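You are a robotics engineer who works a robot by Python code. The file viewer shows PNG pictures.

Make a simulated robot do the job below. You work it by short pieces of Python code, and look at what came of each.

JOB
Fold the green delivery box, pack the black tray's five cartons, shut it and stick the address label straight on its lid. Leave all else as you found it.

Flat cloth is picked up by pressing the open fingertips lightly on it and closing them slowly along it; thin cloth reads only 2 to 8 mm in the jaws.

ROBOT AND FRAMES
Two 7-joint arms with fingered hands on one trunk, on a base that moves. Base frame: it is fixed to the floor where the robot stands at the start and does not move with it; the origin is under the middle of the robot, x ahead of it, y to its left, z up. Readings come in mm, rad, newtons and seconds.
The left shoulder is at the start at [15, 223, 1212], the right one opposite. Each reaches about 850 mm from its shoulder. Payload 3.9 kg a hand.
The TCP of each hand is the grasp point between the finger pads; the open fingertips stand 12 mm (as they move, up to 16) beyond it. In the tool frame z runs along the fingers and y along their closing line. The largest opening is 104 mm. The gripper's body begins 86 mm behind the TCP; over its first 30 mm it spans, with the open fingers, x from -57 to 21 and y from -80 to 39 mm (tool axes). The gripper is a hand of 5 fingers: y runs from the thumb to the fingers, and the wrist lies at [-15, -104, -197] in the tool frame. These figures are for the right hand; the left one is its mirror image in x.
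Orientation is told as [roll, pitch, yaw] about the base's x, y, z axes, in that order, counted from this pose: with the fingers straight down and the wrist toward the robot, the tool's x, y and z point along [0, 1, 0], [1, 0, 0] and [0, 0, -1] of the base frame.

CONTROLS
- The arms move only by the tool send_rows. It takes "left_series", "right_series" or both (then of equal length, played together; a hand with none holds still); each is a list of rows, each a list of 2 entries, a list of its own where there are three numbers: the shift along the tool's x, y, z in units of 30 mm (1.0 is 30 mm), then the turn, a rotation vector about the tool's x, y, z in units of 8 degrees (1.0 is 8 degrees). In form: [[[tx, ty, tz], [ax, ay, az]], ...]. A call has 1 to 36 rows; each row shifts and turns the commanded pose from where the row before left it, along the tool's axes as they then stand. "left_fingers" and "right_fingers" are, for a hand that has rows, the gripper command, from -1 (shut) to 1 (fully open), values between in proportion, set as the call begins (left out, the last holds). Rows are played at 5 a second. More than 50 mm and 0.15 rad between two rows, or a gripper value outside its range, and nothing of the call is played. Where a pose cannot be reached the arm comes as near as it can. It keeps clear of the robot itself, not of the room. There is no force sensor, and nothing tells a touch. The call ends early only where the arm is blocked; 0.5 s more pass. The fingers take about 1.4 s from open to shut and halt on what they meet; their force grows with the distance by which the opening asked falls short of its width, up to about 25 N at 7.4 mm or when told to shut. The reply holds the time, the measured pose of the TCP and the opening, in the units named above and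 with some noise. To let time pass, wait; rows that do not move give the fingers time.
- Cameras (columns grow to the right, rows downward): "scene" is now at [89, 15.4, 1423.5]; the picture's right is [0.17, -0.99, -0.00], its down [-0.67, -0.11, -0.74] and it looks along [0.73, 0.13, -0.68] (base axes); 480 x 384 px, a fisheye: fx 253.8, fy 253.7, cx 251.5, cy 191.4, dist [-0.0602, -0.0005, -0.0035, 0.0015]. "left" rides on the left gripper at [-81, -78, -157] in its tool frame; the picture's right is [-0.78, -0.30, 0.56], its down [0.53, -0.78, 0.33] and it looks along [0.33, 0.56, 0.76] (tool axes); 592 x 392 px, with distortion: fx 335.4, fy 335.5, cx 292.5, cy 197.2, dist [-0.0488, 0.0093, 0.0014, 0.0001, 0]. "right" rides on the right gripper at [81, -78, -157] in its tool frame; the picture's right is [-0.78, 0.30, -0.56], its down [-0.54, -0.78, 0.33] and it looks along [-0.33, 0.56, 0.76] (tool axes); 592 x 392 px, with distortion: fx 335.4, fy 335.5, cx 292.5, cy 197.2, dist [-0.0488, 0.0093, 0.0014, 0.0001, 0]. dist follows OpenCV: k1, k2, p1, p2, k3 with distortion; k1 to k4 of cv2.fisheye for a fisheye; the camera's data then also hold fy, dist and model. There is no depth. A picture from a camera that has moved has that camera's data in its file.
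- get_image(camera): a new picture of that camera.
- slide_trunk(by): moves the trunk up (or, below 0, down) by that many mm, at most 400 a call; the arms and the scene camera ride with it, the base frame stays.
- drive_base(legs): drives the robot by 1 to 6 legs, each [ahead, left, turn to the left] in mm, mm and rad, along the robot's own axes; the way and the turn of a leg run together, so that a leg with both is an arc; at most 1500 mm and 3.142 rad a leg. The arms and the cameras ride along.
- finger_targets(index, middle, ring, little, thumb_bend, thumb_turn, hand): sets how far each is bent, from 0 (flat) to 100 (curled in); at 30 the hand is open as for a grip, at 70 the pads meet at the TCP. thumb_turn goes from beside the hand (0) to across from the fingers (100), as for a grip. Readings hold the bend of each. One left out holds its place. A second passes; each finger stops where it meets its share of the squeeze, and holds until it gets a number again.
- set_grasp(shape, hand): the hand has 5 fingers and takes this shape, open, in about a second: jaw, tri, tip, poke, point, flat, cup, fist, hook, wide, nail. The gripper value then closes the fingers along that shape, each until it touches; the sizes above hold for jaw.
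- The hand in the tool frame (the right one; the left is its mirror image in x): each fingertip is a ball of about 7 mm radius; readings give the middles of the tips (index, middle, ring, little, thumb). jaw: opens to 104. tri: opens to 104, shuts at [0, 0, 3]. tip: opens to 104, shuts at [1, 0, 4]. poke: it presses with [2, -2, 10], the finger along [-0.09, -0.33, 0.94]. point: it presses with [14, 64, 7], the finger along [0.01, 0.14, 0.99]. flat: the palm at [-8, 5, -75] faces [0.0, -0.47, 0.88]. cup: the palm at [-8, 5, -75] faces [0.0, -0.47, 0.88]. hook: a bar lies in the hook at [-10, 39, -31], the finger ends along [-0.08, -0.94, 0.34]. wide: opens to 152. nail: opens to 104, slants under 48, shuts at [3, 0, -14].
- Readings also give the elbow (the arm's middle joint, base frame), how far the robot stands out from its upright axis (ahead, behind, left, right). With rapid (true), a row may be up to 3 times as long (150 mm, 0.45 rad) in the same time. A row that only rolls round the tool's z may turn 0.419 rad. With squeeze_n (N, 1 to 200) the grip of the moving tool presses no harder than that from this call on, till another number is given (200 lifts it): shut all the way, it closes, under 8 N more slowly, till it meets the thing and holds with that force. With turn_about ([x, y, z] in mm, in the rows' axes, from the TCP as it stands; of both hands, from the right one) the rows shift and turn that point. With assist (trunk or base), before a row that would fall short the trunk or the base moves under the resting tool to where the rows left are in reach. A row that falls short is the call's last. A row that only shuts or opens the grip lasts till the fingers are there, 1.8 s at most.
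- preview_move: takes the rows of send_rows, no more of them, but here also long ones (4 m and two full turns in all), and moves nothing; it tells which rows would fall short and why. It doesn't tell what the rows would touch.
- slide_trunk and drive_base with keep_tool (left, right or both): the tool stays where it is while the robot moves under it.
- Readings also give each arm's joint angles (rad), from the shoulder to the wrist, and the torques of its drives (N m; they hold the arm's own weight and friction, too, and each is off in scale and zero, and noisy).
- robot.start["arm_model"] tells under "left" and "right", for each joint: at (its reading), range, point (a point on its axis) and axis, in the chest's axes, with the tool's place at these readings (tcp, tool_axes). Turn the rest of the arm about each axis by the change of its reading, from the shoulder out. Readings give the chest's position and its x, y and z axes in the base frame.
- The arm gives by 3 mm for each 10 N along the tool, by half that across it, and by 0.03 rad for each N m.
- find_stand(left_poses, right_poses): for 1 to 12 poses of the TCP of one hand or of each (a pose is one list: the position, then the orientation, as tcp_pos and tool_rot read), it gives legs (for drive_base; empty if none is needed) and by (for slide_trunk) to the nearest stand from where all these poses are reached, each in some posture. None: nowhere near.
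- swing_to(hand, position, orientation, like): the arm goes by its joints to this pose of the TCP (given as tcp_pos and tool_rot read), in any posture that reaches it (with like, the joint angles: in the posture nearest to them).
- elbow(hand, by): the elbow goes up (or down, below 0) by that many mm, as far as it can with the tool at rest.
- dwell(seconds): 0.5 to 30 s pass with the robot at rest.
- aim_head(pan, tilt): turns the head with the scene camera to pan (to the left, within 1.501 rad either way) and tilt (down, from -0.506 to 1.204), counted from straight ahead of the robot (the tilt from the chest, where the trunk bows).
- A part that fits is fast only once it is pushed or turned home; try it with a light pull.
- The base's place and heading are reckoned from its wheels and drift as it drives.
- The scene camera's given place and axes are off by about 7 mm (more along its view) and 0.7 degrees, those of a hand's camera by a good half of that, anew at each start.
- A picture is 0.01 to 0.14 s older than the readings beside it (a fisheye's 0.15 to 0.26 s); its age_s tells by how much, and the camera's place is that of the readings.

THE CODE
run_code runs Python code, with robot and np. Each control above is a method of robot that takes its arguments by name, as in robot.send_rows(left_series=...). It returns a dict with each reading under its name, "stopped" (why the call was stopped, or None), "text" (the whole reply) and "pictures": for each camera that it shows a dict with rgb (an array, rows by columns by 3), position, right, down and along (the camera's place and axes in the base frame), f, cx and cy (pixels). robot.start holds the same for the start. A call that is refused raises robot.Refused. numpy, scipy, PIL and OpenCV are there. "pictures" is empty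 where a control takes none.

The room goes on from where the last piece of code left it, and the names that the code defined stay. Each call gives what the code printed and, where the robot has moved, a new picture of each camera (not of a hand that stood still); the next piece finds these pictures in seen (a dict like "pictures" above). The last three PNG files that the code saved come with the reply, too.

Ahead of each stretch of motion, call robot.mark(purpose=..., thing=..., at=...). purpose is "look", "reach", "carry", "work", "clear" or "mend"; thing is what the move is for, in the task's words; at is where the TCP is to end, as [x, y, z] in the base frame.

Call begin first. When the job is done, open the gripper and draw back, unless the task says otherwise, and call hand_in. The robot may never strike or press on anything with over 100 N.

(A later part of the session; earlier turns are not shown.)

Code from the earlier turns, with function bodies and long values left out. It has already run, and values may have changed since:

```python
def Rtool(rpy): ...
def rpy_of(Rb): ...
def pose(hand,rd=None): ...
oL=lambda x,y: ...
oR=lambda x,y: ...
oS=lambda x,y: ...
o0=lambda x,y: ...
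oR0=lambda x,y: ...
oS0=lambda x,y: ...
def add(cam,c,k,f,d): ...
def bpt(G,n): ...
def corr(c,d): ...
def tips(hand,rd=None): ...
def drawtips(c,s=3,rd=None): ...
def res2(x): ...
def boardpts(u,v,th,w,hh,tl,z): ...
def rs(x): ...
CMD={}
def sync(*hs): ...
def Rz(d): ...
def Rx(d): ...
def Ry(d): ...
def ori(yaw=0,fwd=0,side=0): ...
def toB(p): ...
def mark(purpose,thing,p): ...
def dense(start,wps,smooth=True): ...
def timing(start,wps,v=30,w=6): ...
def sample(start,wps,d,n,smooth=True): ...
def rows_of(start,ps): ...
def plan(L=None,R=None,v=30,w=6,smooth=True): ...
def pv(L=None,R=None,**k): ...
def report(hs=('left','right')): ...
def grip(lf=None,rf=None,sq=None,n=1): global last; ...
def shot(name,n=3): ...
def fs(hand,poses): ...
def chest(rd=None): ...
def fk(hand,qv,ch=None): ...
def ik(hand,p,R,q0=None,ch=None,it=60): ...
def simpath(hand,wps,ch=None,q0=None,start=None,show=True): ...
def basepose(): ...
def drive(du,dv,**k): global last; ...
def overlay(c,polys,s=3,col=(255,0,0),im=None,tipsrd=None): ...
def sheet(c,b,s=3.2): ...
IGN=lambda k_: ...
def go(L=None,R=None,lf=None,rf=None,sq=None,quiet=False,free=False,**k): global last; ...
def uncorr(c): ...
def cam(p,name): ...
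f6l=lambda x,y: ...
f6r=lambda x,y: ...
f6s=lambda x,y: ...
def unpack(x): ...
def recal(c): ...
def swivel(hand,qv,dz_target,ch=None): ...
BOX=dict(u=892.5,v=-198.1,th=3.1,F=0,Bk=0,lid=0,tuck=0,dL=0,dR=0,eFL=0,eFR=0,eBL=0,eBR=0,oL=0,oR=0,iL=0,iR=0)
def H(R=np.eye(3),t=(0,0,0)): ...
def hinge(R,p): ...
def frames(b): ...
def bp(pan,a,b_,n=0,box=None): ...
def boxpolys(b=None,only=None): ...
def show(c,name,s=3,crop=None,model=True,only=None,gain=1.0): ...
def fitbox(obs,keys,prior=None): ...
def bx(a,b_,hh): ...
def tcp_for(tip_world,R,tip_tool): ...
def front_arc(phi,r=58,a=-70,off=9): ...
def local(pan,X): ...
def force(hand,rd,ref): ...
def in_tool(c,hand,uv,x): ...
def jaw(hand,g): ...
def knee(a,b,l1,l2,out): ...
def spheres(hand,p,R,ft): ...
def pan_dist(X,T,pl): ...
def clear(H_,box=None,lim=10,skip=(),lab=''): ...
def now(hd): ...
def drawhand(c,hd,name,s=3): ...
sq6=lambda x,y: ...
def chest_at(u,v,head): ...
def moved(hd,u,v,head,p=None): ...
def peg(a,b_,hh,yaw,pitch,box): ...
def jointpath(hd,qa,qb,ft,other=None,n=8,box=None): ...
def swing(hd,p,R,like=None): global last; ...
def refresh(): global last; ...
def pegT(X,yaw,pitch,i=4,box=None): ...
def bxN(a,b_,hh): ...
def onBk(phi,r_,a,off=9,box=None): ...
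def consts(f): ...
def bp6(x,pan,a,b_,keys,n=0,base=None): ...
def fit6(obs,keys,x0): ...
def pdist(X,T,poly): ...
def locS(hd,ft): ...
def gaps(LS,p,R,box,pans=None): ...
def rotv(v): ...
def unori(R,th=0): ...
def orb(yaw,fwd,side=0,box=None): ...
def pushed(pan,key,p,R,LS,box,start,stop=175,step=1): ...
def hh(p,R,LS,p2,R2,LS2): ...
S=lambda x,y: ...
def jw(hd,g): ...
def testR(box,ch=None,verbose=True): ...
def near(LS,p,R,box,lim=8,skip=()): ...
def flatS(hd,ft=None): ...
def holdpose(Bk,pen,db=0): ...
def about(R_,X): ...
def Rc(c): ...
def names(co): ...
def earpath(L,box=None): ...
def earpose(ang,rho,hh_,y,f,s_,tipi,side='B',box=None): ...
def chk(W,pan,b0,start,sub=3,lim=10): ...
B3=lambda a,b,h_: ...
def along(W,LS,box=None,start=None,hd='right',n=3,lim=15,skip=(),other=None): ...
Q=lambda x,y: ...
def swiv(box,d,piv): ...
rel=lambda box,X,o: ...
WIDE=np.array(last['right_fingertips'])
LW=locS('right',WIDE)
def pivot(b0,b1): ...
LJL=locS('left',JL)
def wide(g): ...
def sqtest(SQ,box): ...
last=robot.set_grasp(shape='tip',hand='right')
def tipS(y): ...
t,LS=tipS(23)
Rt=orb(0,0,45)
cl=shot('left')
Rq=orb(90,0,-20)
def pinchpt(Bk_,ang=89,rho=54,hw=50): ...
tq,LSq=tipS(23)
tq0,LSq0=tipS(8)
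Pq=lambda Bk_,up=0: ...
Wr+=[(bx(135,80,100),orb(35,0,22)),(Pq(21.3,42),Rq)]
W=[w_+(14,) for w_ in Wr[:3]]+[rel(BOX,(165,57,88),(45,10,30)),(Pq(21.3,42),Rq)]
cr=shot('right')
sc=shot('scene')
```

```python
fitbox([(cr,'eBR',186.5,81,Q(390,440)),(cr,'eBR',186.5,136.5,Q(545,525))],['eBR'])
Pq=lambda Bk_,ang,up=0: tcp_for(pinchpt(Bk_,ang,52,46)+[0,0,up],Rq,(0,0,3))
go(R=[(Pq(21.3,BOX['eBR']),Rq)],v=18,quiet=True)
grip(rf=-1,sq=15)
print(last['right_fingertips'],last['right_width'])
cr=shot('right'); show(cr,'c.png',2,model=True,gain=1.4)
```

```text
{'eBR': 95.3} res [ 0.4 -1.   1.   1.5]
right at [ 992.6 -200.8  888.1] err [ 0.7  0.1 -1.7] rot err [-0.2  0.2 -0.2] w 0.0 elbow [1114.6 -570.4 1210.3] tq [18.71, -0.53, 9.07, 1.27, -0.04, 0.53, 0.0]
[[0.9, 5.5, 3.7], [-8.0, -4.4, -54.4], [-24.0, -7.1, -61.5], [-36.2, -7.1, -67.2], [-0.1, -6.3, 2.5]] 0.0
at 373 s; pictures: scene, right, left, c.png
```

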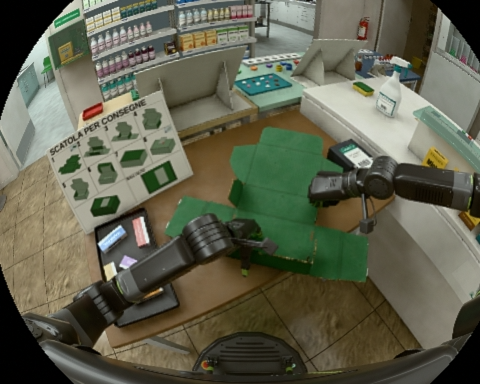

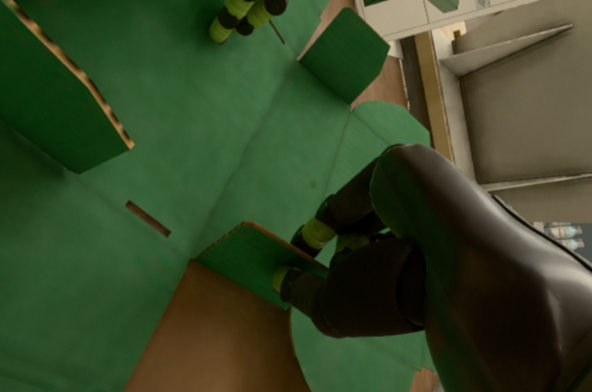

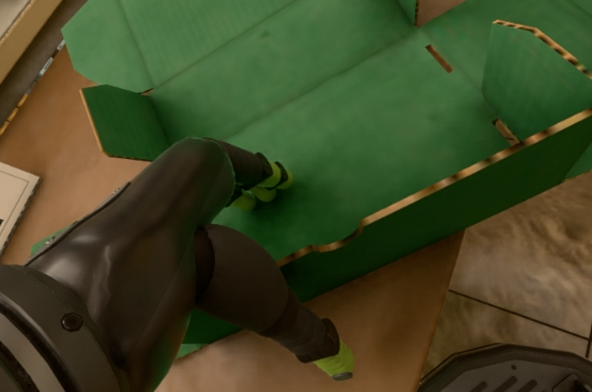

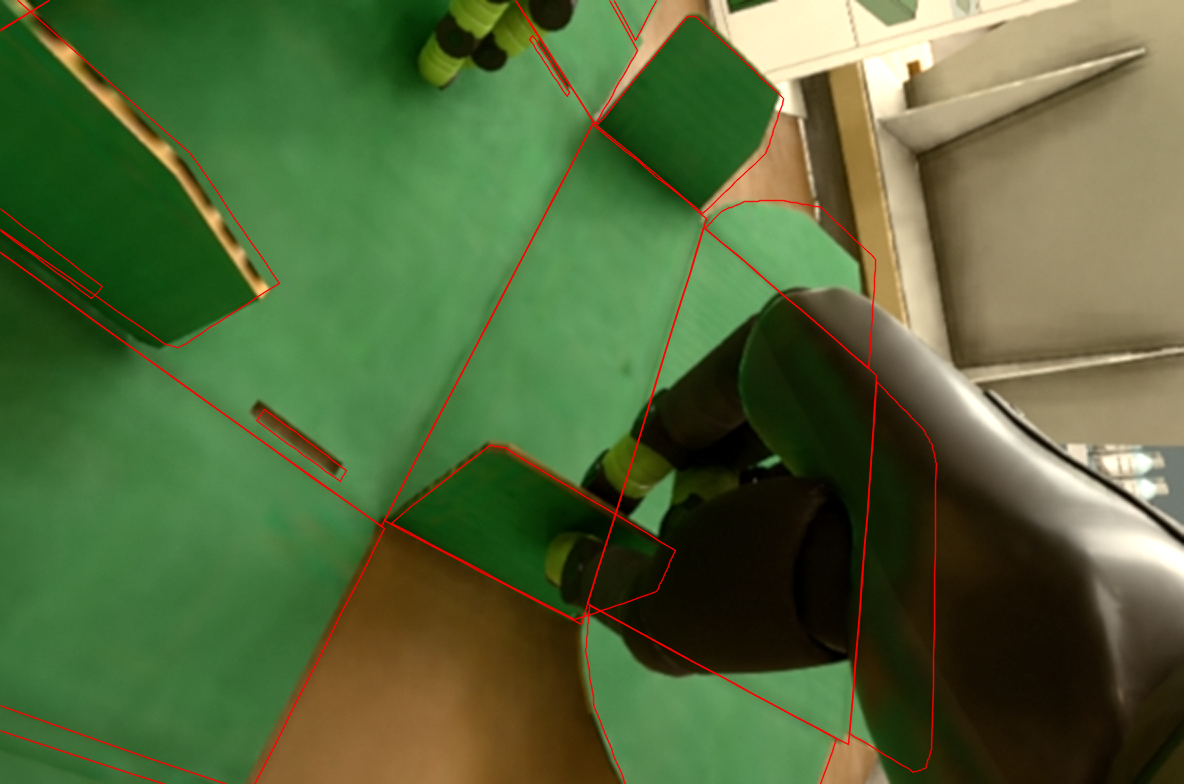

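```python
W=[]
for Bk_,ang,sd in((35,93,-23),(50,90,-26),(65,88,-29),(80,86,-32),(91,85,-34)):
    R_=orb(90,0,sd); W.append((tcp_for(pinchpt(Bk_,ang,52,46),R_,(0,0,3)),R_))
print(hh(*W[-1],LSq0,*pose('left'),LJL),near(LSq0,*W[-1],dict(BOX,Bk=91,eBR=85),20))
pv(R=W,v=12)
mark('work','back wall of the green delivery box',W[-1][0])
go(R=W,v=12)
BOX.update(Bk=91,eBR=85)
cr=shot('right'); show(cr,'c.png',2,model=True,gain=1.3); sc=shot('scene'); show(sc,'a.png',5,(120,90,380,310),model=True); cl=shot('left'); show(cl,'b.png',2,model=True,gain=1.2)
```

```text
(100, 'Mp', 'Ip') {'eBR': (0.1, 'Itip'), 'eFR': (11.5, 'Id')}
9 rows: ['every row is in reach']
right at [ 943.6 -262.3  870.5] err [-0.6  0.1  0.9] rot err [ 0.3 -0.  -0.3] w 0.0 elbow [1116.  -635.2 1153.5] tq [11.58, 2.71, 6.19, 3.98, -0.02, 0.39, 0.18]
at 375 s; pictures: scene, right, c.png, a.png, b.png
```

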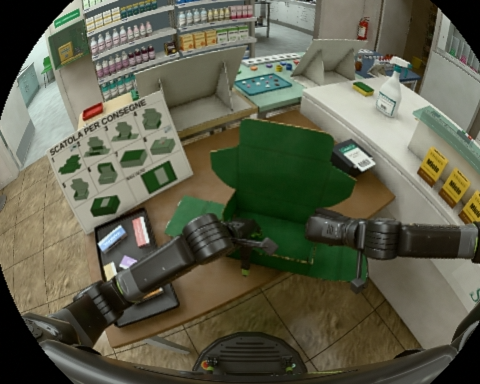

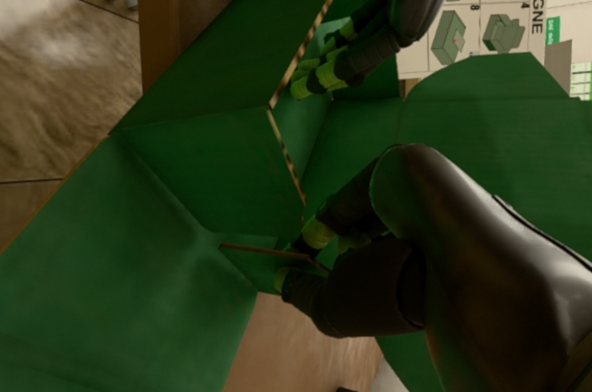

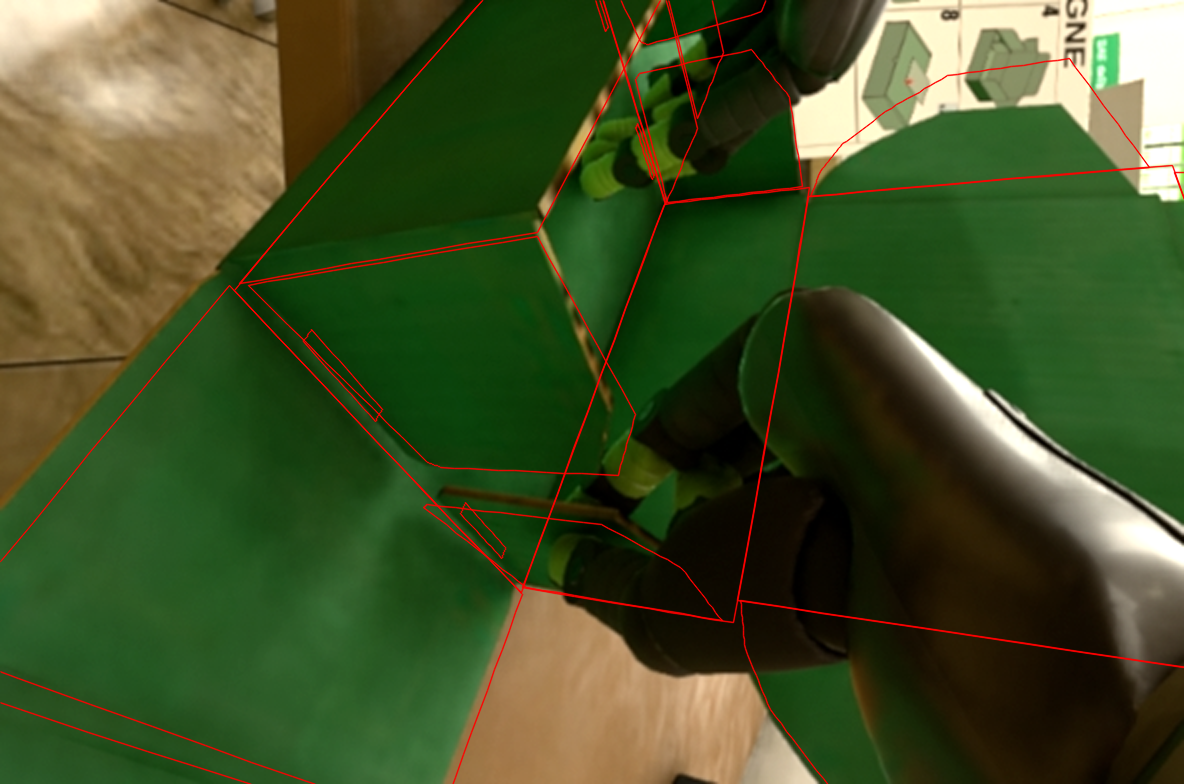

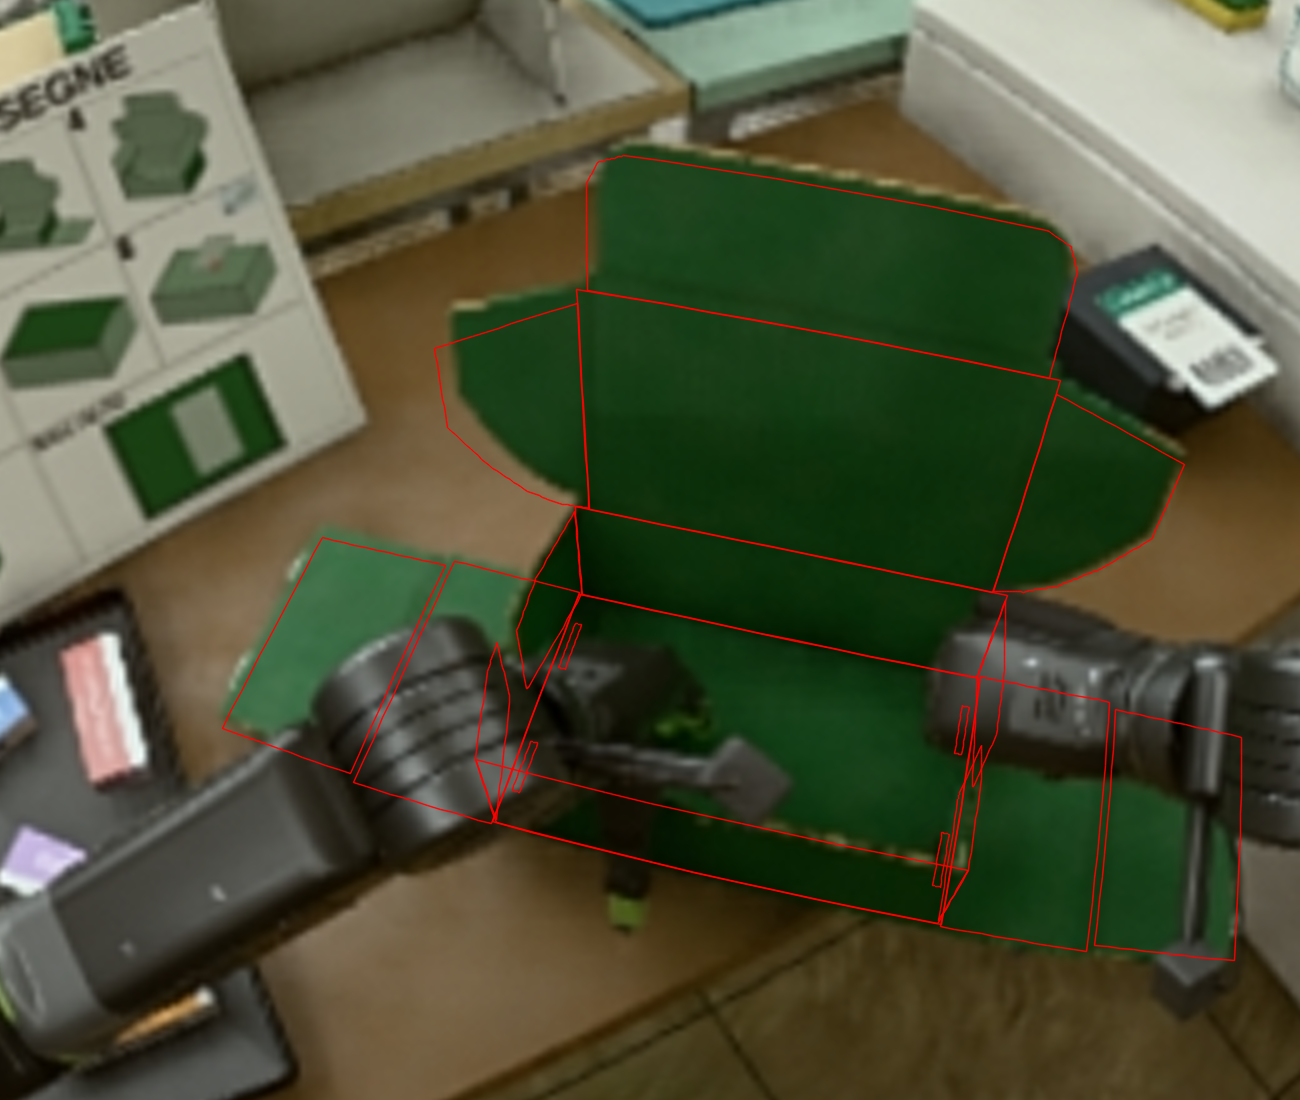

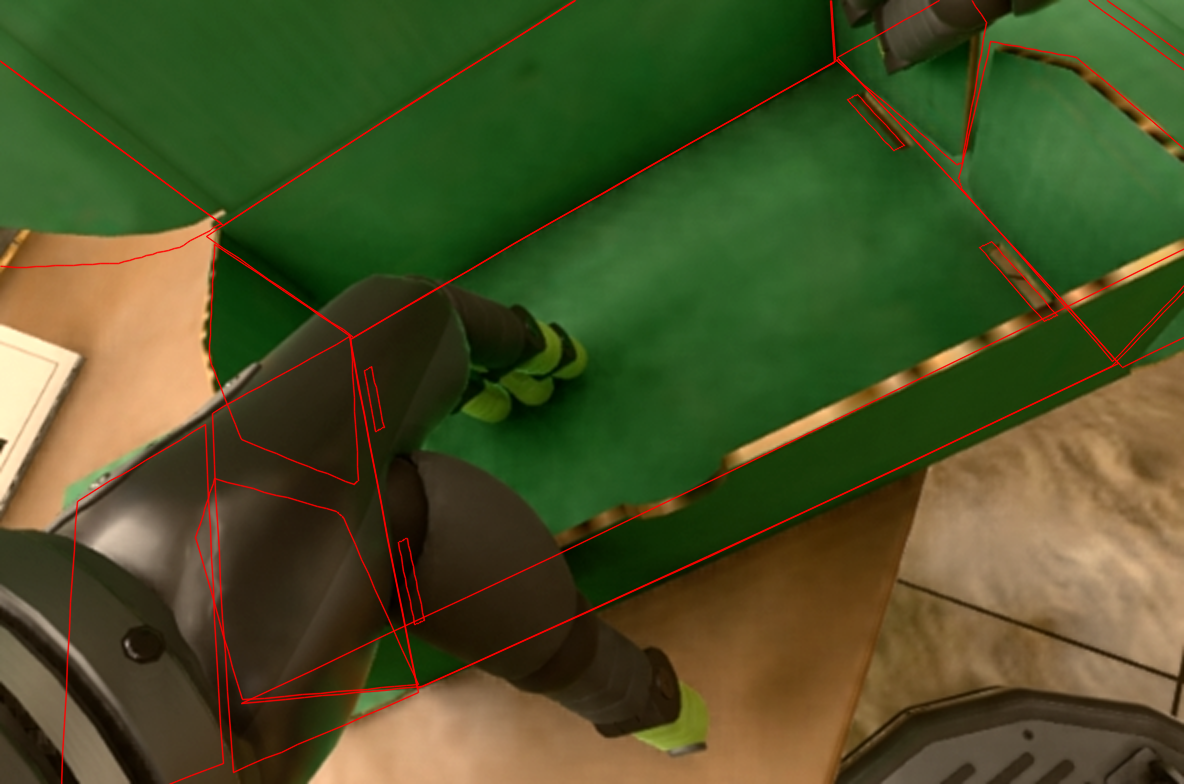

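```python
p,R_=CMD['right']
go(R=[(p+Rz(BOX['th'])@[4,-3.5,-4],R_)],v=3)
last=robot.dwell(seconds=8)
cl=shot('left'); show(cl,'a.png',2,model=True,gain=1.2)
mark('clear','back right ear of the green delivery box',p+[0,0,50])
grip(rf=-.3,n=3)
last=robot.dwell(seconds=1)
cl=shot('left'); show(cl,'b.png',2,model=True,gain=1.2); cr=shot('right'); show(cr,'c.png',2,model=True,gain=1.3)
```

```text
right at [ 944.2 -266.7  866.5] err [-0.3  1.1  0.9] rot err [ 0.3 -0.  -0.3] w 0.0 elbow [1114.6 -638.7 1150.8] tq [10.61, 2.79, 5.8, 3.94, 0.27, 0.41, 0.3]
right at [ 942.1 -269.   865.1] err [-2.5 -1.3 -0.5] rot err [-0.1  0.1 -0.2] w 35.7 elbow [1114.6 -638.7 1150.8] tq [13.63, 2.37, 7.58, 3.3, -0.56, 0.2, -0.03]
at 389 s; pictures: scene, right, a.png, b.png, c.png
```

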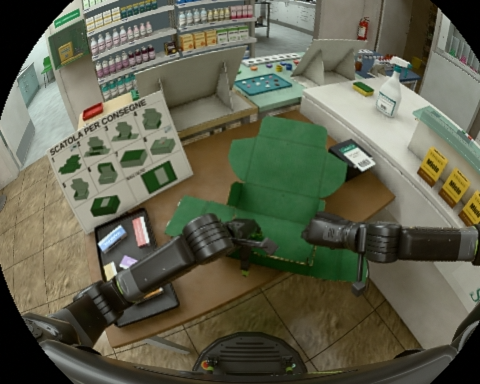

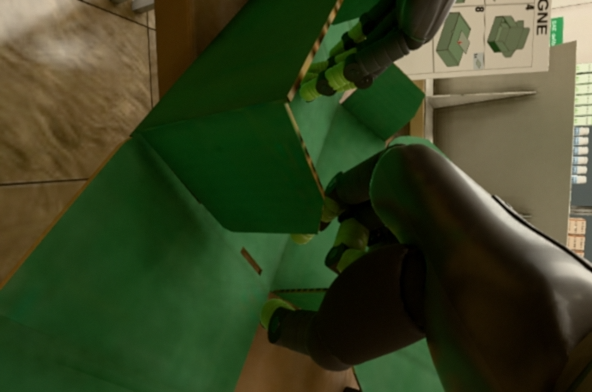

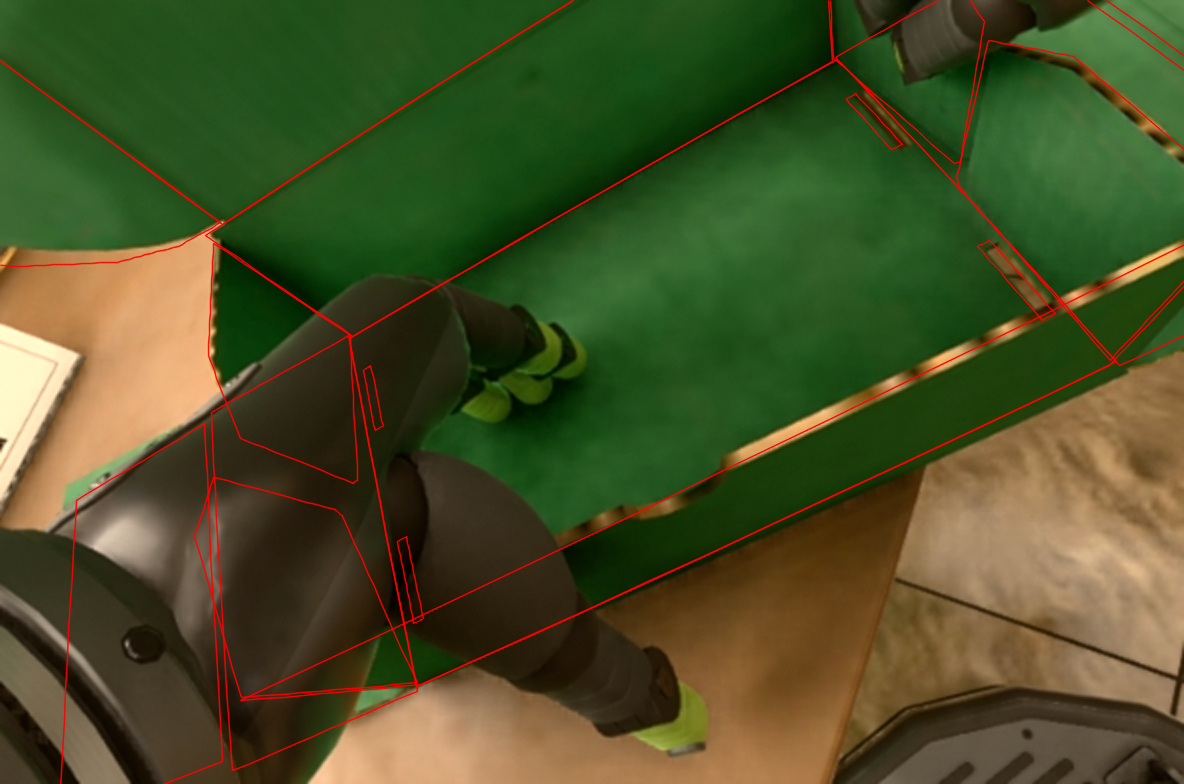

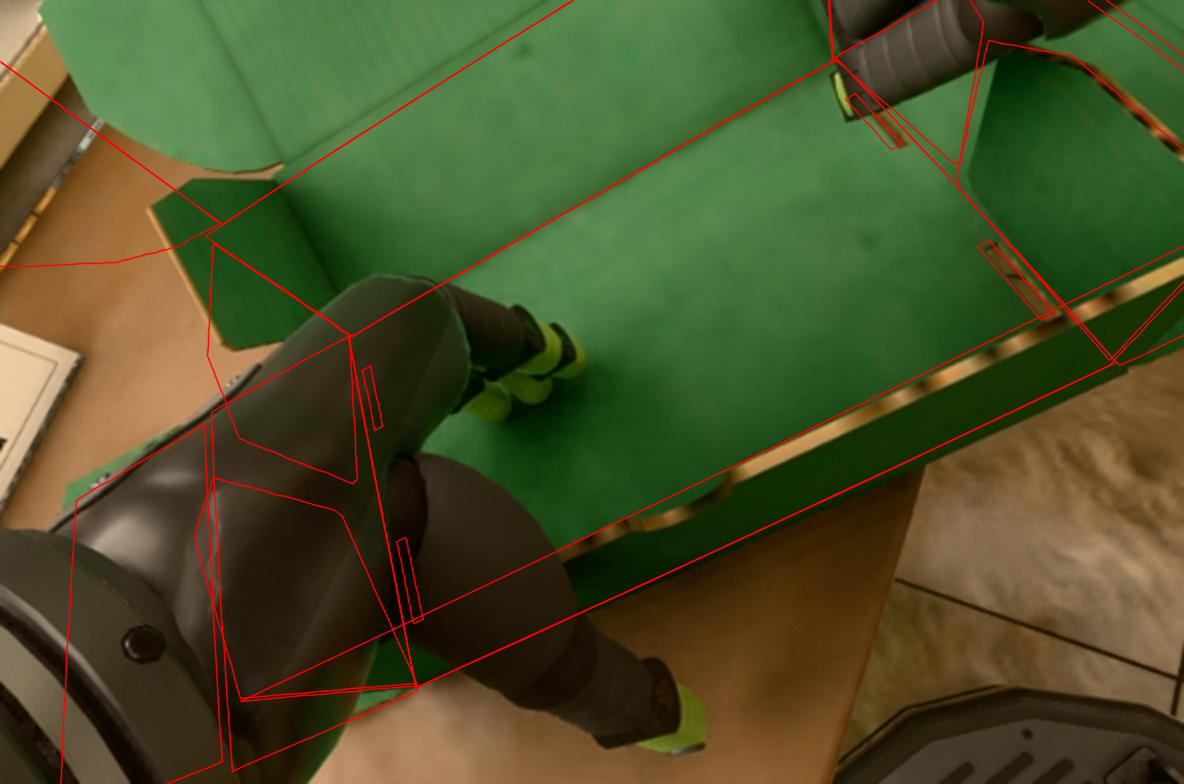

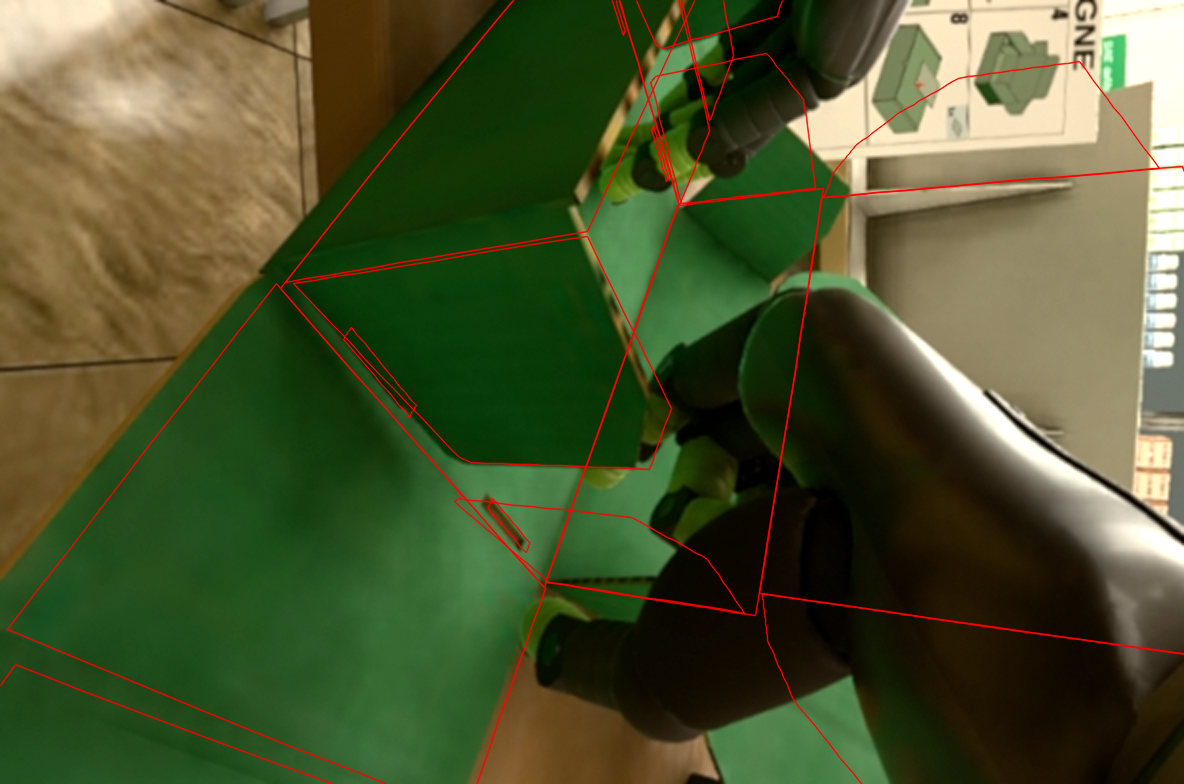

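```python
sc=shot('scene'); cl=shot('left')
BOX.update(Bk=38,eBR=90,F=85,dL=10)
fitbox([(cl,'Bk',-114.5,155,Q(272,180)),(cl,'eBL',-186.5,81,Q(222,347)),(cl,'eBL',-186.5,136.5,Q(150,208))],['Bk','eBL'])
show(sc,'a.png',5,(120,90,380,310),model=True)
JLs=jaw('left',-1); LJLs=locS('left',JLs); JLh=jaw('left',-.2); LJLh=locS('left',JLh)
def earL(Bk_,ang,tilt0=-17,rho=50,hw=42,box=None,fwd=0):
    b=dict(box or BOX,Bk=Bk_,eBL=ang); T=frames(b)['eBL']
    b0_=dict(b,Bk=36,eBL=90); R0_=frames(b0_)['eBL'][:3,:3]
    R_=T[:3,:3]@R0_.T@orb(-90,fwd,tilt0,b)
    return tcp_for((T@[-114.5-rho,76+hw,0,1])[:3],R_,(0,0,3)),R_,b
qv=np.array(last['left_joint angles']); WL=[]
for Bk_,ang in((BOX['Bk'],BOX['eBL']),(55,90),(72,102),(84,116),(91.5,128)):
    p,R_,b=earL(Bk_,ang); WL.append((p,R_))
    print(Bk_,ang,local('base',p).round(),unori(R_,BOX['th']).round(),near(LJLs,p,R_,b,18,skip=('eBL',)),[local('base',p+R_@x).round() for x in JLs[[0,2]]])
p,R_=WL[0]; pre=(p-R_[:,2]*55,R_)
simpath('left',[(CMD['left'][0]+[0,0,110],CMD['left'][1]),pre]+WL,q0=qv);
```

```text
{'Bk': 34.0, 'eBL': 78.7} res [-1.2 -3.6  0.4 -0.3 -2.5 -1.9]
33.966310633836514 78.74588480085431 [-125.   84.   67.] [-96.   9. -18.] {} [array([-118.,   77.,   66.]), array([-113.,  109.,   60.])]
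55 90 [-115.   59.   66.] [-90.   0.   2.] {'Bk': (17.7, 'Ltip'), 'lid': (17.7, 'Ltip'), 'dL': (17.8, 'Ltip')} [array([-108.,   53.,   62.]), array([-107.,   86.,   67.])]
72 102 [-104.   42.   58.] [-79.  -4.  19.] {'Bk': (15.0, 'Ltip'), 'lid': (15.0, 'Ltip'), 'dL': (16.2, 'Ltip')} [array([-96.,  39.,  52.]), array([-100.,   68.,   66.])]
84 116 [-92.  34.  49.] [-64.  -3.  32.] {'Bk': (10.7, 'Ltip'), 'lid': (10.7, 'Ltip'), 'dL': (14.6, 'Ltip')} [array([-84.,  35.,  42.]), array([-94.,  59.,  63.])]
91.5 128 [-83.  34.  43.] [-52.   1.  38.] {'Bk': (6.1, 'Ltip'), 'lid': (6.1, 'Ltip'), 'dL': (13.3, 'Ltip')} [array([-76.,  37.,  37.]), array([-90.,  56.,  60.])]
left [ 779.3 -214.2  941.8] err 0/0 worst 0 elbow [ 436. -196.  967.] wrist [ 681. -235. 1142.] q [0.67, 0.29, -0.84, 2.14, 0.51, -1.75, 0.93]
left [823.5 -28.9 940.4] err 31/4 worst 31 elbow [ 581. -146. 1147.] wrist [ 771.   88. 1115.] q [1.35, -0.03, -0.8, 0.25, 1.54, -1.83, -1.55]
left [815.2 -46.4 888.9] err 25/3 worst 27 elbow [ 579. -152. 1121.] wrist [ 769.   77. 1064.] q [1.26, -0.03, -0.82, 0.25, 1.53, -1.78, -1.6]
left [804.5 -71.6 888.1] err 0/0 worst 8 elbow [ 475. -141. 1044.] wrist [ 736.    8. 1086.] q [0.99, 0.26, -0.83, 1.14, 1.41, -1.5, -1.22]
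left [799.8 -91.6 879.9] err 0/0 worst 0 elbow [ 409. -157. 1006.] wrist [ 695.  -84. 1077.] q [0.81, 0.42, -0.87, 1.63, 1.08, -1.23, -0.91]
left [ 803.3 -105.1  871. ] err 0/0 worst 0 elbow [ 391. -186.  975.] wrist [ 683. -160. 1051.] q [0.66, 0.43, -0.92, 1.85, 0.58, -1.11, -0.55]
left [ 809.6 -111.8  865.3] err 0/0 worst 0 elbow [ 399. -221.  945.] wrist [ 690. -209. 1028.] q [0.53, 0.35, -0.93, 1.9, 0.17, -1.13, -0.31]
at 391 s; pictures: a.png
```

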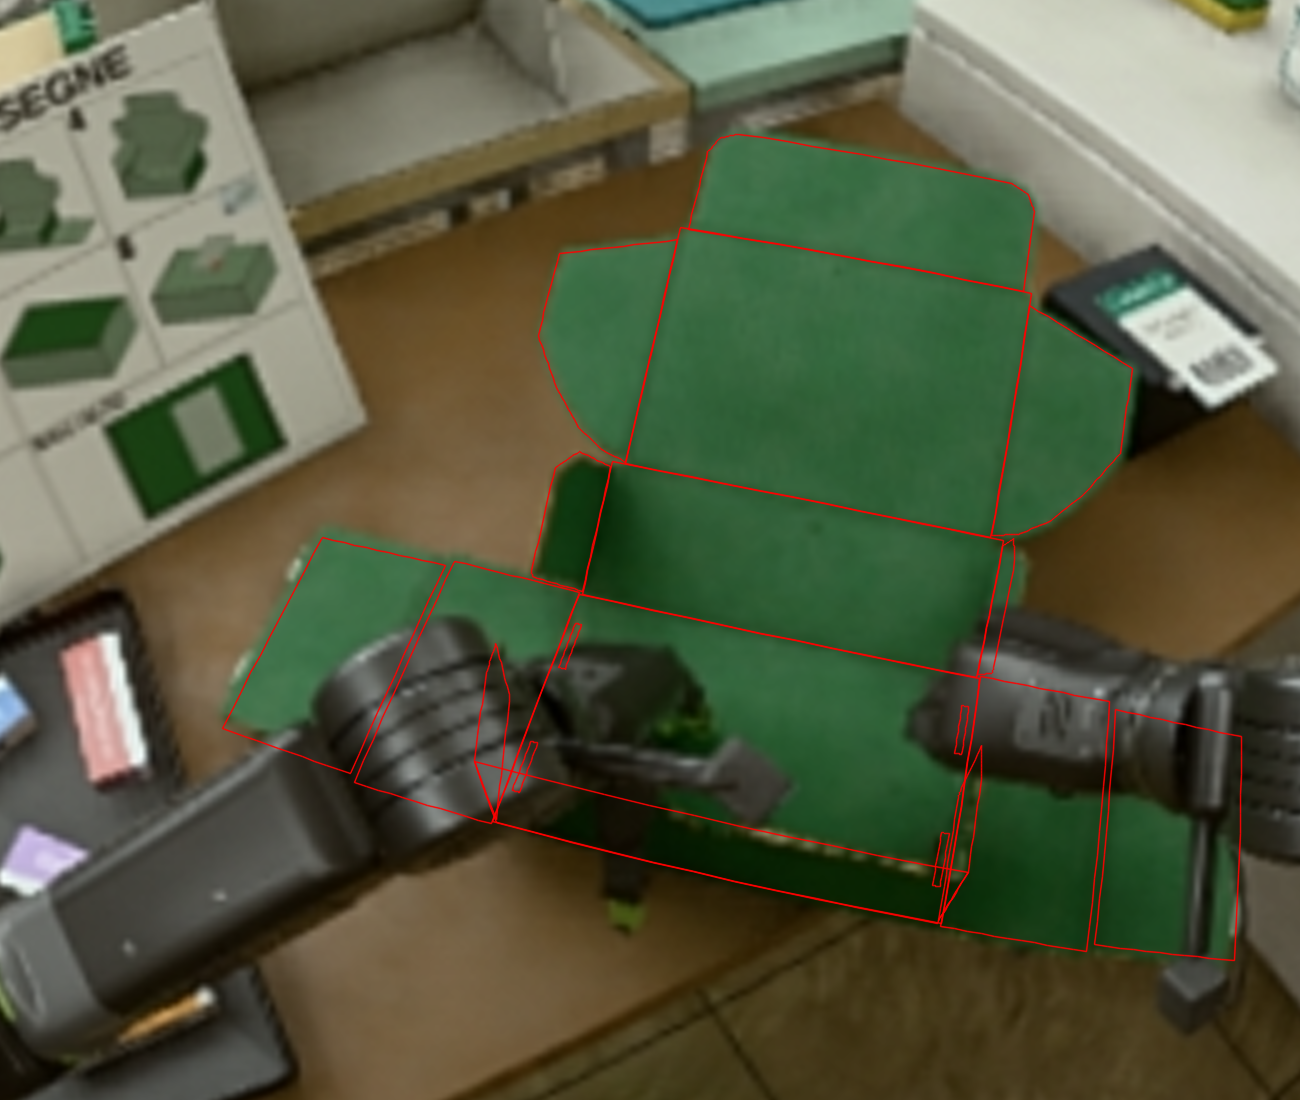

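```python
qL=np.array(last['left_joint angles'])
for t0 in(-5,0,5):
    WL=[]
    for Bk_,ang in((34,79),(55,88),(72,100),(84,114),(91.5,126)):
        p,R_,b=earL(Bk_,ang,t0,rho=51,hw=44); WL.append((p,R_))
    print(t0,unori(R_,BOX['th']).round(),near(LJLs,p,R_,b,25,skip=('eBL',)),[local('base',p+R_@x).round() for x in JLs[[0,2]]])
    p,R_=WL[0]; pre=(p-R_[:,2]*45,R_); print(near(LJLh,*pre,BOX,30))
    simpath('left',[pre,WL[0],WL[-1]],q0=qL)
```

```text
-5 [-54.   1.  50.] {'Bk': (15.4, 'Ltip'), 'lid': (14.6, 'Ltip'), 'dL': (22.8, 'Ltip')} [array([-77.,  35.,  38.]), array([-87.,  50.,  66.])]
{'eBL': (25.8, 'Itip')}
left [815.  -37.4 935.2] err 0/0 worst 0 elbow [ 558. -136. 1133.] wrist [ 759.   90. 1111.] q [1.31, 0.05, -0.92, 0.4, 1.68, -1.72, -1.6]
left [815.5 -46.1 891.1] err 0/0 worst 0 elbow [ 564. -144. 1115.] wrist [ 760.   81. 1066.] q [1.25, 0.03, -0.94, 0.34, 1.67, -1.66, -1.67]
left [ 807.5 -113.   866.8] err 0/0 worst 0 elbow [ 383. -216.  950.] wrist [ 681. -237. 1003.] q [0.54, 0.41, -1.07, 1.94, -0.08, -1.04, -0.22]
0 [-54.   1.  55.] {'F': (17.8, 'flange'), 'Bk': (17.9, 'Rtip'), 'lid': (17.6, 'Ltip')} [array([-77.,  36.,  38.]), array([-86.,  49.,  67.])]
{'eBL': (25.8, 'Ttip')}
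left [811.7 -39.9 935.5] err 0/0 worst 0 elbow [ 516. -124. 1106.] wrist [ 743.   77. 1113.] q [1.22, 0.18, -0.91, 0.71, 1.7, -1.63, -1.5]
left [815.3 -46.2 891.1] err 0/0 worst 0 elbow [ 524. -134. 1090.] wrist [ 746.   71. 1069.] q [1.17, 0.15, -0.93, 0.64, 1.68, -1.58, -1.58]
left [ 807.5 -113.2  866.6] err 0/0 worst 0 elbow [ 381. -233.  938.] wrist [ 679. -249.  990.] q [0.47, 0.39, -1.05, 1.93, -0.21, -1.01, -0.25]
5 [-54.   1.  60.] {'F': (8.3, 'flange'), 'Bk': (19.6, 'Rtip'), 'lid': (20.6, 'Ltip')} [array([-78.,  36.,  37.]), array([-85.,  47.,  68.])]
{'eBL': (26.0, 'Ttip')}
left [808.5 -42.6 935.4] err 0/0 worst 0 elbow [ 486. -120. 1090.] wrist [ 726.   64. 1114.] q [1.16, 0.27, -0.92, 0.9, 1.71, -1.55, -1.47]
left [815.1 -46.4 891.1] err 0/0 worst 0 elbow [ 496. -130. 1076.] wrist [ 733.   60. 1070.] q [1.12, 0.23, -0.93, 0.81, 1.69, -1.5, -1.55]
left [ 807.5 -113.3  866.4] err 0/0 worst 0 elbow [ 379. -253.  926.] wrist [ 678. -259.  976.] q [0.4, 0.36, -1.03, 1.92, -0.34, -0.96, -0.28]
at 391 s; pictures: none, as the robot has not moved
```

```python
T0=-2
pE,RE,_=earL(34,79,T0,rho=51,hw=41); preE=(pE-RE[:,2]*48,RE)
pl,Rl=pose('left')
WL=[(pl+[0,0,45],CMD['left'][1]),(bx(-45,-45,122),orb(-18,-3,-10)),preE]
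along(WL,LJL,BOX,start=(pl,Rl),hd='left',n=3,lim=14)
print(near(LJLh,*preE,BOX,30))
pr,Rr_=CMD['right']; tq,LSq=tipS(25)
WR=[(pr-Rr_[:,2]*35+[0,0,20],Rr_),(bx(215,-35,100),orb(80,15,-18)),(bx(365,-75,10),orb(60,40,0))]
along(WR,LSq,BOX,n=3,lim=14); print(near(LW,*WR[-1],BOX,40),[local('base',WR[-1][0]+WR[-1][1]@x).round() for x in WIDE[[1,4]]])
pv(L=WL,R=WR,v=35,w=8); simpath('right',WR,q0=np.array(last['right_joint angles']));
```

```text
* [-33. -57.  19.] {'base': (1.6, 'Mtip'), 'F': (-3.6, 'Tp'), 'table': (4, 'Mtip')} 
  [-33. -57.  34.] {'F': (3.3, 'Tp')} 
  [-33. -57.  49.] {'F': (11.5, 'Td')} 
* [-33. -57.  64.] {} 
  [-37. -53.  83.] {} 
  [-41. -49. 103.] {} 
* [-45. -45. 122.] {} 
  [-74.  -1. 120.] {} 
  [-103.   42.  117.] {} 
* [-132.   86.  115.] {} 
{'eBL': (26.5, 'Ttip')}
* [123.  18.  44.] {'eFR': (12.8, 'Md')} 
  [123.  12.  60.] {} 
  [123.   5.  76.] {} 
* [123.  -1.  93.] {} 
  [154. -13.  95.] {} 
  [184. -24.  98.] {} 
* [215. -35. 100.] {} 
  [265. -48.  70.] {} 
  [315. -62.  40.] {} 
* [365. -75.  10.] {} 
{} [array([321., -39.,  74.]), array([ 429., -113.,  -33.])]
16 rows: ['every row is in reach']
right [ 930.8 -281.6  914.6] err 0/0 worst 0 elbow [1115. -654. 1172.] wrist [ 936. -425. 1086.] q [1.36, 1.16, -1.83, 2.34, 0.46, -0.68, 0.15]
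right [ 972.4 -370.3  922. ] err 0/0 worst 0 elbow [1077. -792. 1202.] wrist [1021. -520. 1081.] q [1.42, 1.61, -1.94, 2.32, 1.32, -0.23, -0.53]
right [1050.8 -504.3  832. ] err 58/7 worst 58 elbow [ 960. -910. 1159.] wrist [1116. -707.  997.] q [1.81, 2.13, -2.4, 1.91, 2.81, -0.78, -2.01]
at 394 s; pictures: scene
```

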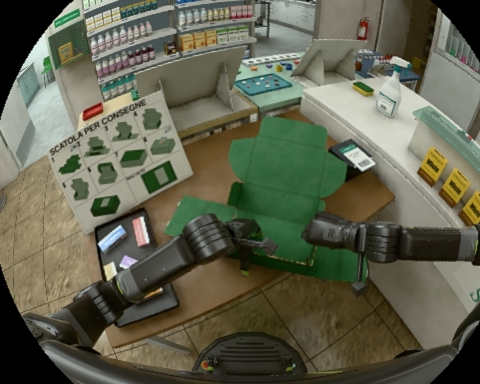

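```python
def flapX(to,ti,s_,b_=0,n_=-9.5,box=None,side='R'):
    b=dict(box or BOX); b['o'+side]=to; b['i'+side]=ti
    return bp('i'+side,(198+s_)*(1 if side=='R' else -1),b_,n_,b),b
def stage1(y0,f0,box=None):
    W=[]
    for X,y,f in(((305,-38,-14),y0,f0),((268,-32,-14),y0,f0)):
        R_=orb(y,f,0,box); W.append((tcp_for(bp('base',*X,box),R_,WIDE[1]),R_))
    for k,(to,ti,s_,b_) in enumerate(((10,10,69,-28),(20,23,65,-20),(30,38,61,-12),(40,58,60,-5),(48,72,60,0))):
        R_=orb(y0+(90-y0)*(k+1)/5,f0+(42-f0)*(k+1)/5,0,box); X,b=flapX(to,ti,s_,b_,box=box); W.append((tcp_for(X,R_,WIDE[1]),R_))
    return W
qR=np.array(last['right_joint angles'])
for y0,f0 in((60,40),(72,36),(80,34)):
    W=stage1(y0,f0); rdy=(W[0][0]+[0,0,55],W[0][1])
    print('---',y0,f0); pv(R=WR[:2]+[rdy]+W,v=35,w=8); simpath('right',WR[:2]+[rdy,W[0],W[3],W[-1]],q0=qR)
```

```text
--- 60 40
20 rows: ['every row is in reach']
right [ 930.8 -281.6  914.6] err 0/0 worst 0 elbow [1115. -654. 1172.] wrist [ 936. -425. 1086.] q [1.36, 1.16, -1.83, 2.34, 0.46, -0.68, 0.15]
right [ 972.4 -370.3  922. ] err 0/0 worst 0 elbow [1077. -792. 1202.] wrist [1021. -520. 1081.] q [1.42, 1.61, -1.94, 2.32, 1.32, -0.23, -0.53]
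right [1039.7 -492.1  799.3] err 80/9 worst 80 elbow [ 964. -908. 1159.] wrist [1105. -698.  992.] q [1.82, 2.12, -2.44, 1.94, 2.77, -0.71, -2.0]
right [1039.7 -492.1  744.3] err 115/15 worst 115 elbow [ 981. -898. 1173.] wrist [1105. -692.  989.] q [1.75, 2.05, -2.44, 1.94, 2.77, -0.64, -2.01]
right [1022.1 -435.1  823.8] err 73/11 worst 104 elbow [1020. -865. 1173.] wrist [1113. -626. 1012.] q [1.83, 1.9, -2.44, 1.98, 2.77, -0.68, -1.95]
right [ 979.4 -341.5  875.1] err 0/0 worst 71 elbow [1071. -744. 1081.] wrist [1139. -478.  952.] q [0.23, 1.18, -0.71, 1.63, 2.75, -0.95, -1.94]
--- 72 36
20 rows: ['every row is in reach']
right [ 930.8 -281.6  914.6] err 0/0 worst 0 elbow [1115. -654. 1172.] wrist [ 936. -425. 1086.] q [1.36, 1.16, -1.83, 2.34, 0.46, -0.68, 0.15]
right [ 972.4 -370.3  922. ] err 0/0 worst 0 elbow [1077. -792. 1202.] wrist [1021. -520. 1081.] q [1.42, 1.61, -1.94, 2.32, 1.32, -0.23, -0.53]
right [1053.2 -493.6  803.4] err 61/7 worst 61 elbow [ 993. -884. 1151.] wrist [1139. -681.  980.] q [1.93, 2.01, -2.54, 1.81, 2.72, -0.87, -2.02]
right [1053.2 -493.6  748.4] err 97/12 worst 97 elbow [1002. -880. 1164.] wrist [1131. -681.  975.] q [1.86, 1.97, -2.54, 1.83, 2.72, -0.79, -2.05]
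right [1030.1 -434.8  826.1] err 67/10 worst 89 elbow [1027. -856. 1164.] wrist [1130. -619. 1006.] q [1.95, 1.87, -2.54, 1.91, 2.72, -0.8, -1.95]
right [ 979.4 -341.5  875.1] err 80/14 worst 80 elbow [1072. -800. 1190.] wrist [1096. -529. 1056.] q [2.03, 1.64, -2.54, 2.06, 2.72, -0.65, -1.8]
--- 80 34
20 rows: ['every row is in reach']
right [ 930.8 -281.6  914.6] err 0/0 worst 0 elbow [1115. -654. 1172.] wrist [ 936. -425. 1086.] q [1.36, 1.16, -1.83, 2.34, 0.46, -0.68, 0.15]
right [ 972.4 -370.3  922. ] err 0/0 worst 0 elbow [1077. -792. 1202.] wrist [1021. -520. 1081.] q [1.42, 1.61, -1.94, 2.32, 1.32, -0.23, -0.53]
right [1062.3 -492.1  805.5] err 55/11 worst 55 elbow [1048. -836. 1196.] wrist [1163. -636. 1000.] q [1.61, 1.76, -2.31, 1.77, 2.81, -0.87, -2.08]
right [1062.3 -492.1  750.5] err 78/17 worst 78 elbow [1064. -814. 1198.] wrist [1156. -622.  982.] q [1.52, 1.67, -2.31, 1.76, 2.81, -0.77, -2.11]
right [1035.3 -433.5  827.4] err 56/13 worst 72 elbow [1066. -810. 1196.] wrist [1146. -581. 1014.] q [1.66, 1.67, -2.31, 1.85, 2.81, -0.8, -2.01]
right [ 979.4 -341.5  875.1] err 0/0 worst 56 elbow [1066. -746. 1074.] wrist [1139. -478.  952.] q [0.19, 1.16, -0.64, 1.63, 2.71, -0.96, -1.91]
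at 397 s; pictures: scene
```

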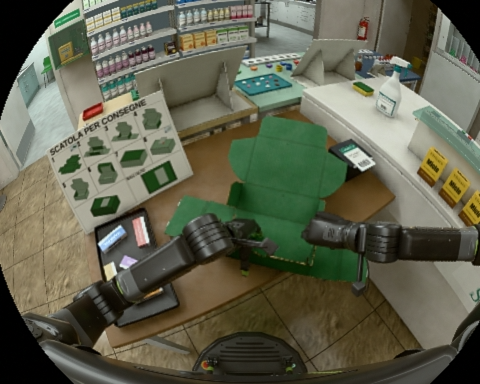

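```python
W=stage1(72,38); rdy=(W[0][0]+[0,0,55],W[0][1])
qg,ep,er,pts=ik('right',*rdy,np.array([1.0,1.3,-1.6,1.3,-0.4,0.9,1.0])); print(qg.round(2),ep,er,pts[3].round(),pts[5].round())
simpath('right',W,q0=qg,start=rdy);
```

```text
[ 0.5  1.5 -1.6  1.5  0.4  1.1  0.4] 0.019998779589438402 0.003469913031996911 [1083. -774. 1166.] [1159. -666.  893.]
right [1052.3 -491.7  746.3] err 0/0 worst 0 elbow [1083. -750. 1119.] wrist [1159. -666.  838.] q [0.48, 1.31, -1.67, 1.3, 0.48, 1.14, 0.35]
right [1030.2 -461.4  746.3] err 0/0 worst 0 elbow [1083. -745. 1115.] wrist [1137. -636.  837.] q [0.51, 1.3, -1.66, 1.39, 0.48, 1.03, 0.34]
right [1033.8 -454.3  788.8] err 0/0 worst 0 elbow [1087. -754. 1142.] wrist [1152. -623.  877.] q [0.6, 1.38, -1.65, 1.48, 0.37, 1.02, 0.45]
right [1029.4 -433.7  825. ] err 0/0 worst 0 elbow [1089. -757. 1157.] wrist [1158. -595.  910.] q [0.69, 1.42, -1.63, 1.56, 0.26, 0.99, 0.58]
right [1017.  -405.3  853.1] err 0/0 worst 0 elbow [1092. -752. 1160.] wrist [1157. -559.  936.] q [0.77, 1.42, -1.6, 1.61, 0.17, 0.96, 0.71]
right [ 996.1 -369.8  871.9] err 0/0 worst 0 elbow [1096. -737. 1153.] wrist [1146. -516.  952.] q [0.84, 1.37, -1.58, 1.65, 0.08, 0.91, 0.82]
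right [ 979.4 -341.5  875.1] err 0/0 worst 0 elbow [1100. -713. 1140.] wrist [1139. -478.  952.] q [0.89, 1.29, -1.57, 1.63, 0.02, 0.91, 0.89]
at 397 s; pictures: none, as the robot has not moved
```

```python
qa=simpath('right',WR[:1],q0=qR,show=False)
rdy=(W[0][0]+[0,0,85],W[0][1]); qg=ik('right',*rdy,qg)[0]
WJ=[]
for t_ in(.25,.5,.75):
    p,R_,pts,_=fk('right',qa*(1-t_)+qg*t_); WJ.append((p,R_))
WR2=WR[:1]+WJ+[rdy]
along(WR2,LSq,BOX,n=2,lim=20); print(near(LW,*rdy,BOX,50),[local('base',rdy[0]+rdy[1]@x).round() for x in WIDE[[1,4]]])
t_=pv(L=WL,R=WR2,v=35,w=8)
```

```text
* [123.  18.  44.] {'eFR': (12.8, 'Md')} 
  [123.   8.  68.] {'eFR': (15.6, 'Id')} 
* [123.  -1.  93.] {} 
  [134.   2.  69.] {'eFR': (6.3, 'Id')} 
* [144.   5.  46.] {'eFR': (-2.7, 'Id')} 
  [170.   2.  29.] {'eFR': (17.7, 'Ip'), 'oR': (9.5, 'Ttip'), 'iR': (10.1, 'Ttip')} 
* [195.  -1.  12.] {'oR': (11.0, 'Itip'), 'iR': (-7.1, 'Ttip')} 
  [233. -12.   5.] {'oR': (12.4, 'Itip'), 'iR': (-8.5, 'Td')} 
* [270. -24.  -2.] {'iR': (-0.4, 'Itip')} 
  [314. -44.   3.] {'iR': (12.1, 'Itip')} 
* [357. -65.   9.] {} 
{} [array([305., -38.,  71.]), array([429., -89., -31.])]
15 rows: ['every row is in reach']
at 399 s; pictures: scene
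```

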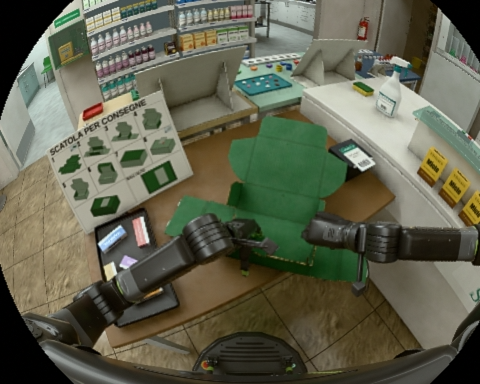

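```python
WJ2=[(bx(a_,b_,h_),w_[1]) for (a_,b_,h_),w_ in zip(((160,-5,100),(225,-15,85),(295,-35,55)),WJ)]
WR2=WR[:1]+WJ2+[rdy]
along(WR2,LSq,BOX,n=2,lim=20); simpath('right',WR2,q0=qR); t_=pv(L=WL,R=WR2,v=35,w=8)
```

```text
* [123.  18.  44.] {'eFR': (12.8, 'Md')} 
  [123.   8.  68.] {'eFR': (15.6, 'Id')} 
* [123.  -1.  93.] {} 
  [142.  -3.  96.] {} 
* [160.  -5. 100.] {} 
  [192. -10.  92.] {} 
* [225. -15.  85.] {} 
  [260. -25.  70.] {} 
* [295. -35.  55.] {} 
  [326. -50.  32.] {} 
* [357. -65.   9.] {} 
right [ 930.8 -281.6  914.6] err 0/0 worst 0 elbow [1115. -654. 1172.] wrist [ 936. -425. 1086.] q [1.36, 1.16, -1.83, 2.34, 0.46, -0.68, 0.15]
right [ 954.5 -310.2  922. ] err 0/0 worst 0 elbow [1105. -723. 1192.] wrist [ 999. -462. 1080.] q [1.43, 1.38, -1.92, 2.28, 0.79, -0.29, -0.02]
right [ 993.6 -363.1  907. ] err 0/0 worst 0 elbow [1080. -786. 1197.] wrist [1065. -526. 1043.] q [1.92, 1.59, -2.52, 2.13, 2.83, -0.23, -2.03]
right [1029.2 -426.6  877. ] err 17/2 worst 17 elbow [1036. -848. 1171.] wrist [1114. -602. 1012.] q [1.92, 1.83, -2.52, 1.97, 2.83, -0.6, -2.05]
right [1052.3 -491.7  831.3] err 44/6 worst 44 elbow [1003. -878. 1159.] wrist [1144. -676.  983.] q [1.9, 1.97, -2.52, 1.8, 2.83, -0.9, -2.08]
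15 rows: ['every row is in reach']
at 401 s; pictures: scene
```

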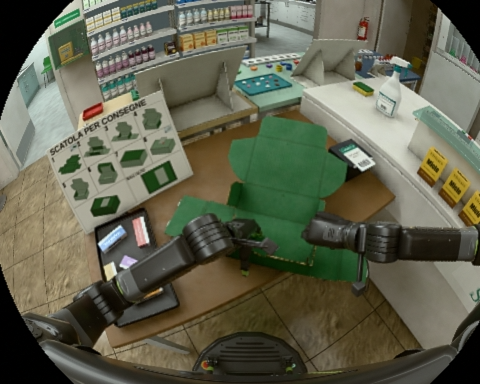

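```python
mark('reach','back left ear of the green delivery box',pE)
WL2=[WL[0]+(12,),WL[1],WL[2]]
go(L=WL2,R=WR2,v=35,w=8)
last=robot.set_grasp(shape='wide',hand='right')
print(last['right_joint angles'],last['left_joint angles'])
sc=shot('scene'); cl=shot('left'); cr=shot('right')
show(sc,'a.png',5,(120,90,380,310),model=True); show(cl,'b.png',2,model=True,gain=1.2); show(cr,'c.png',2,model=True,gain=1.2)
```

```text
left at [810.  -37.6 934.5] err [-1.1  2.6 -2.2] rot err [-0.2  0.   0.1] w 97.2 elbow [ 528.6 -124.  1098. ] tq [19.7, 1.5, 3.54, 3.2, 0.85, -0.06, 0.09]
right at [1050.7 -494.3  830.2] err [-1.6 -2.6 -1.1] rot err [ 0.   0.1 -0.1] w 35.8 elbow [ 912.2 -838.3  984.1] tq [-0.12, 8.73, 6.44, 4.99, 1.2, -0.08, 0.04]
[-0.539, 0.649, 0.543, 1.611, 2.142, -1.36, -1.684] [1.197, 0.145, -0.782, 0.675, 1.581, -1.71, -1.492]
at 411 s; pictures: scene, right, left, a.png, b.png, c.png
```

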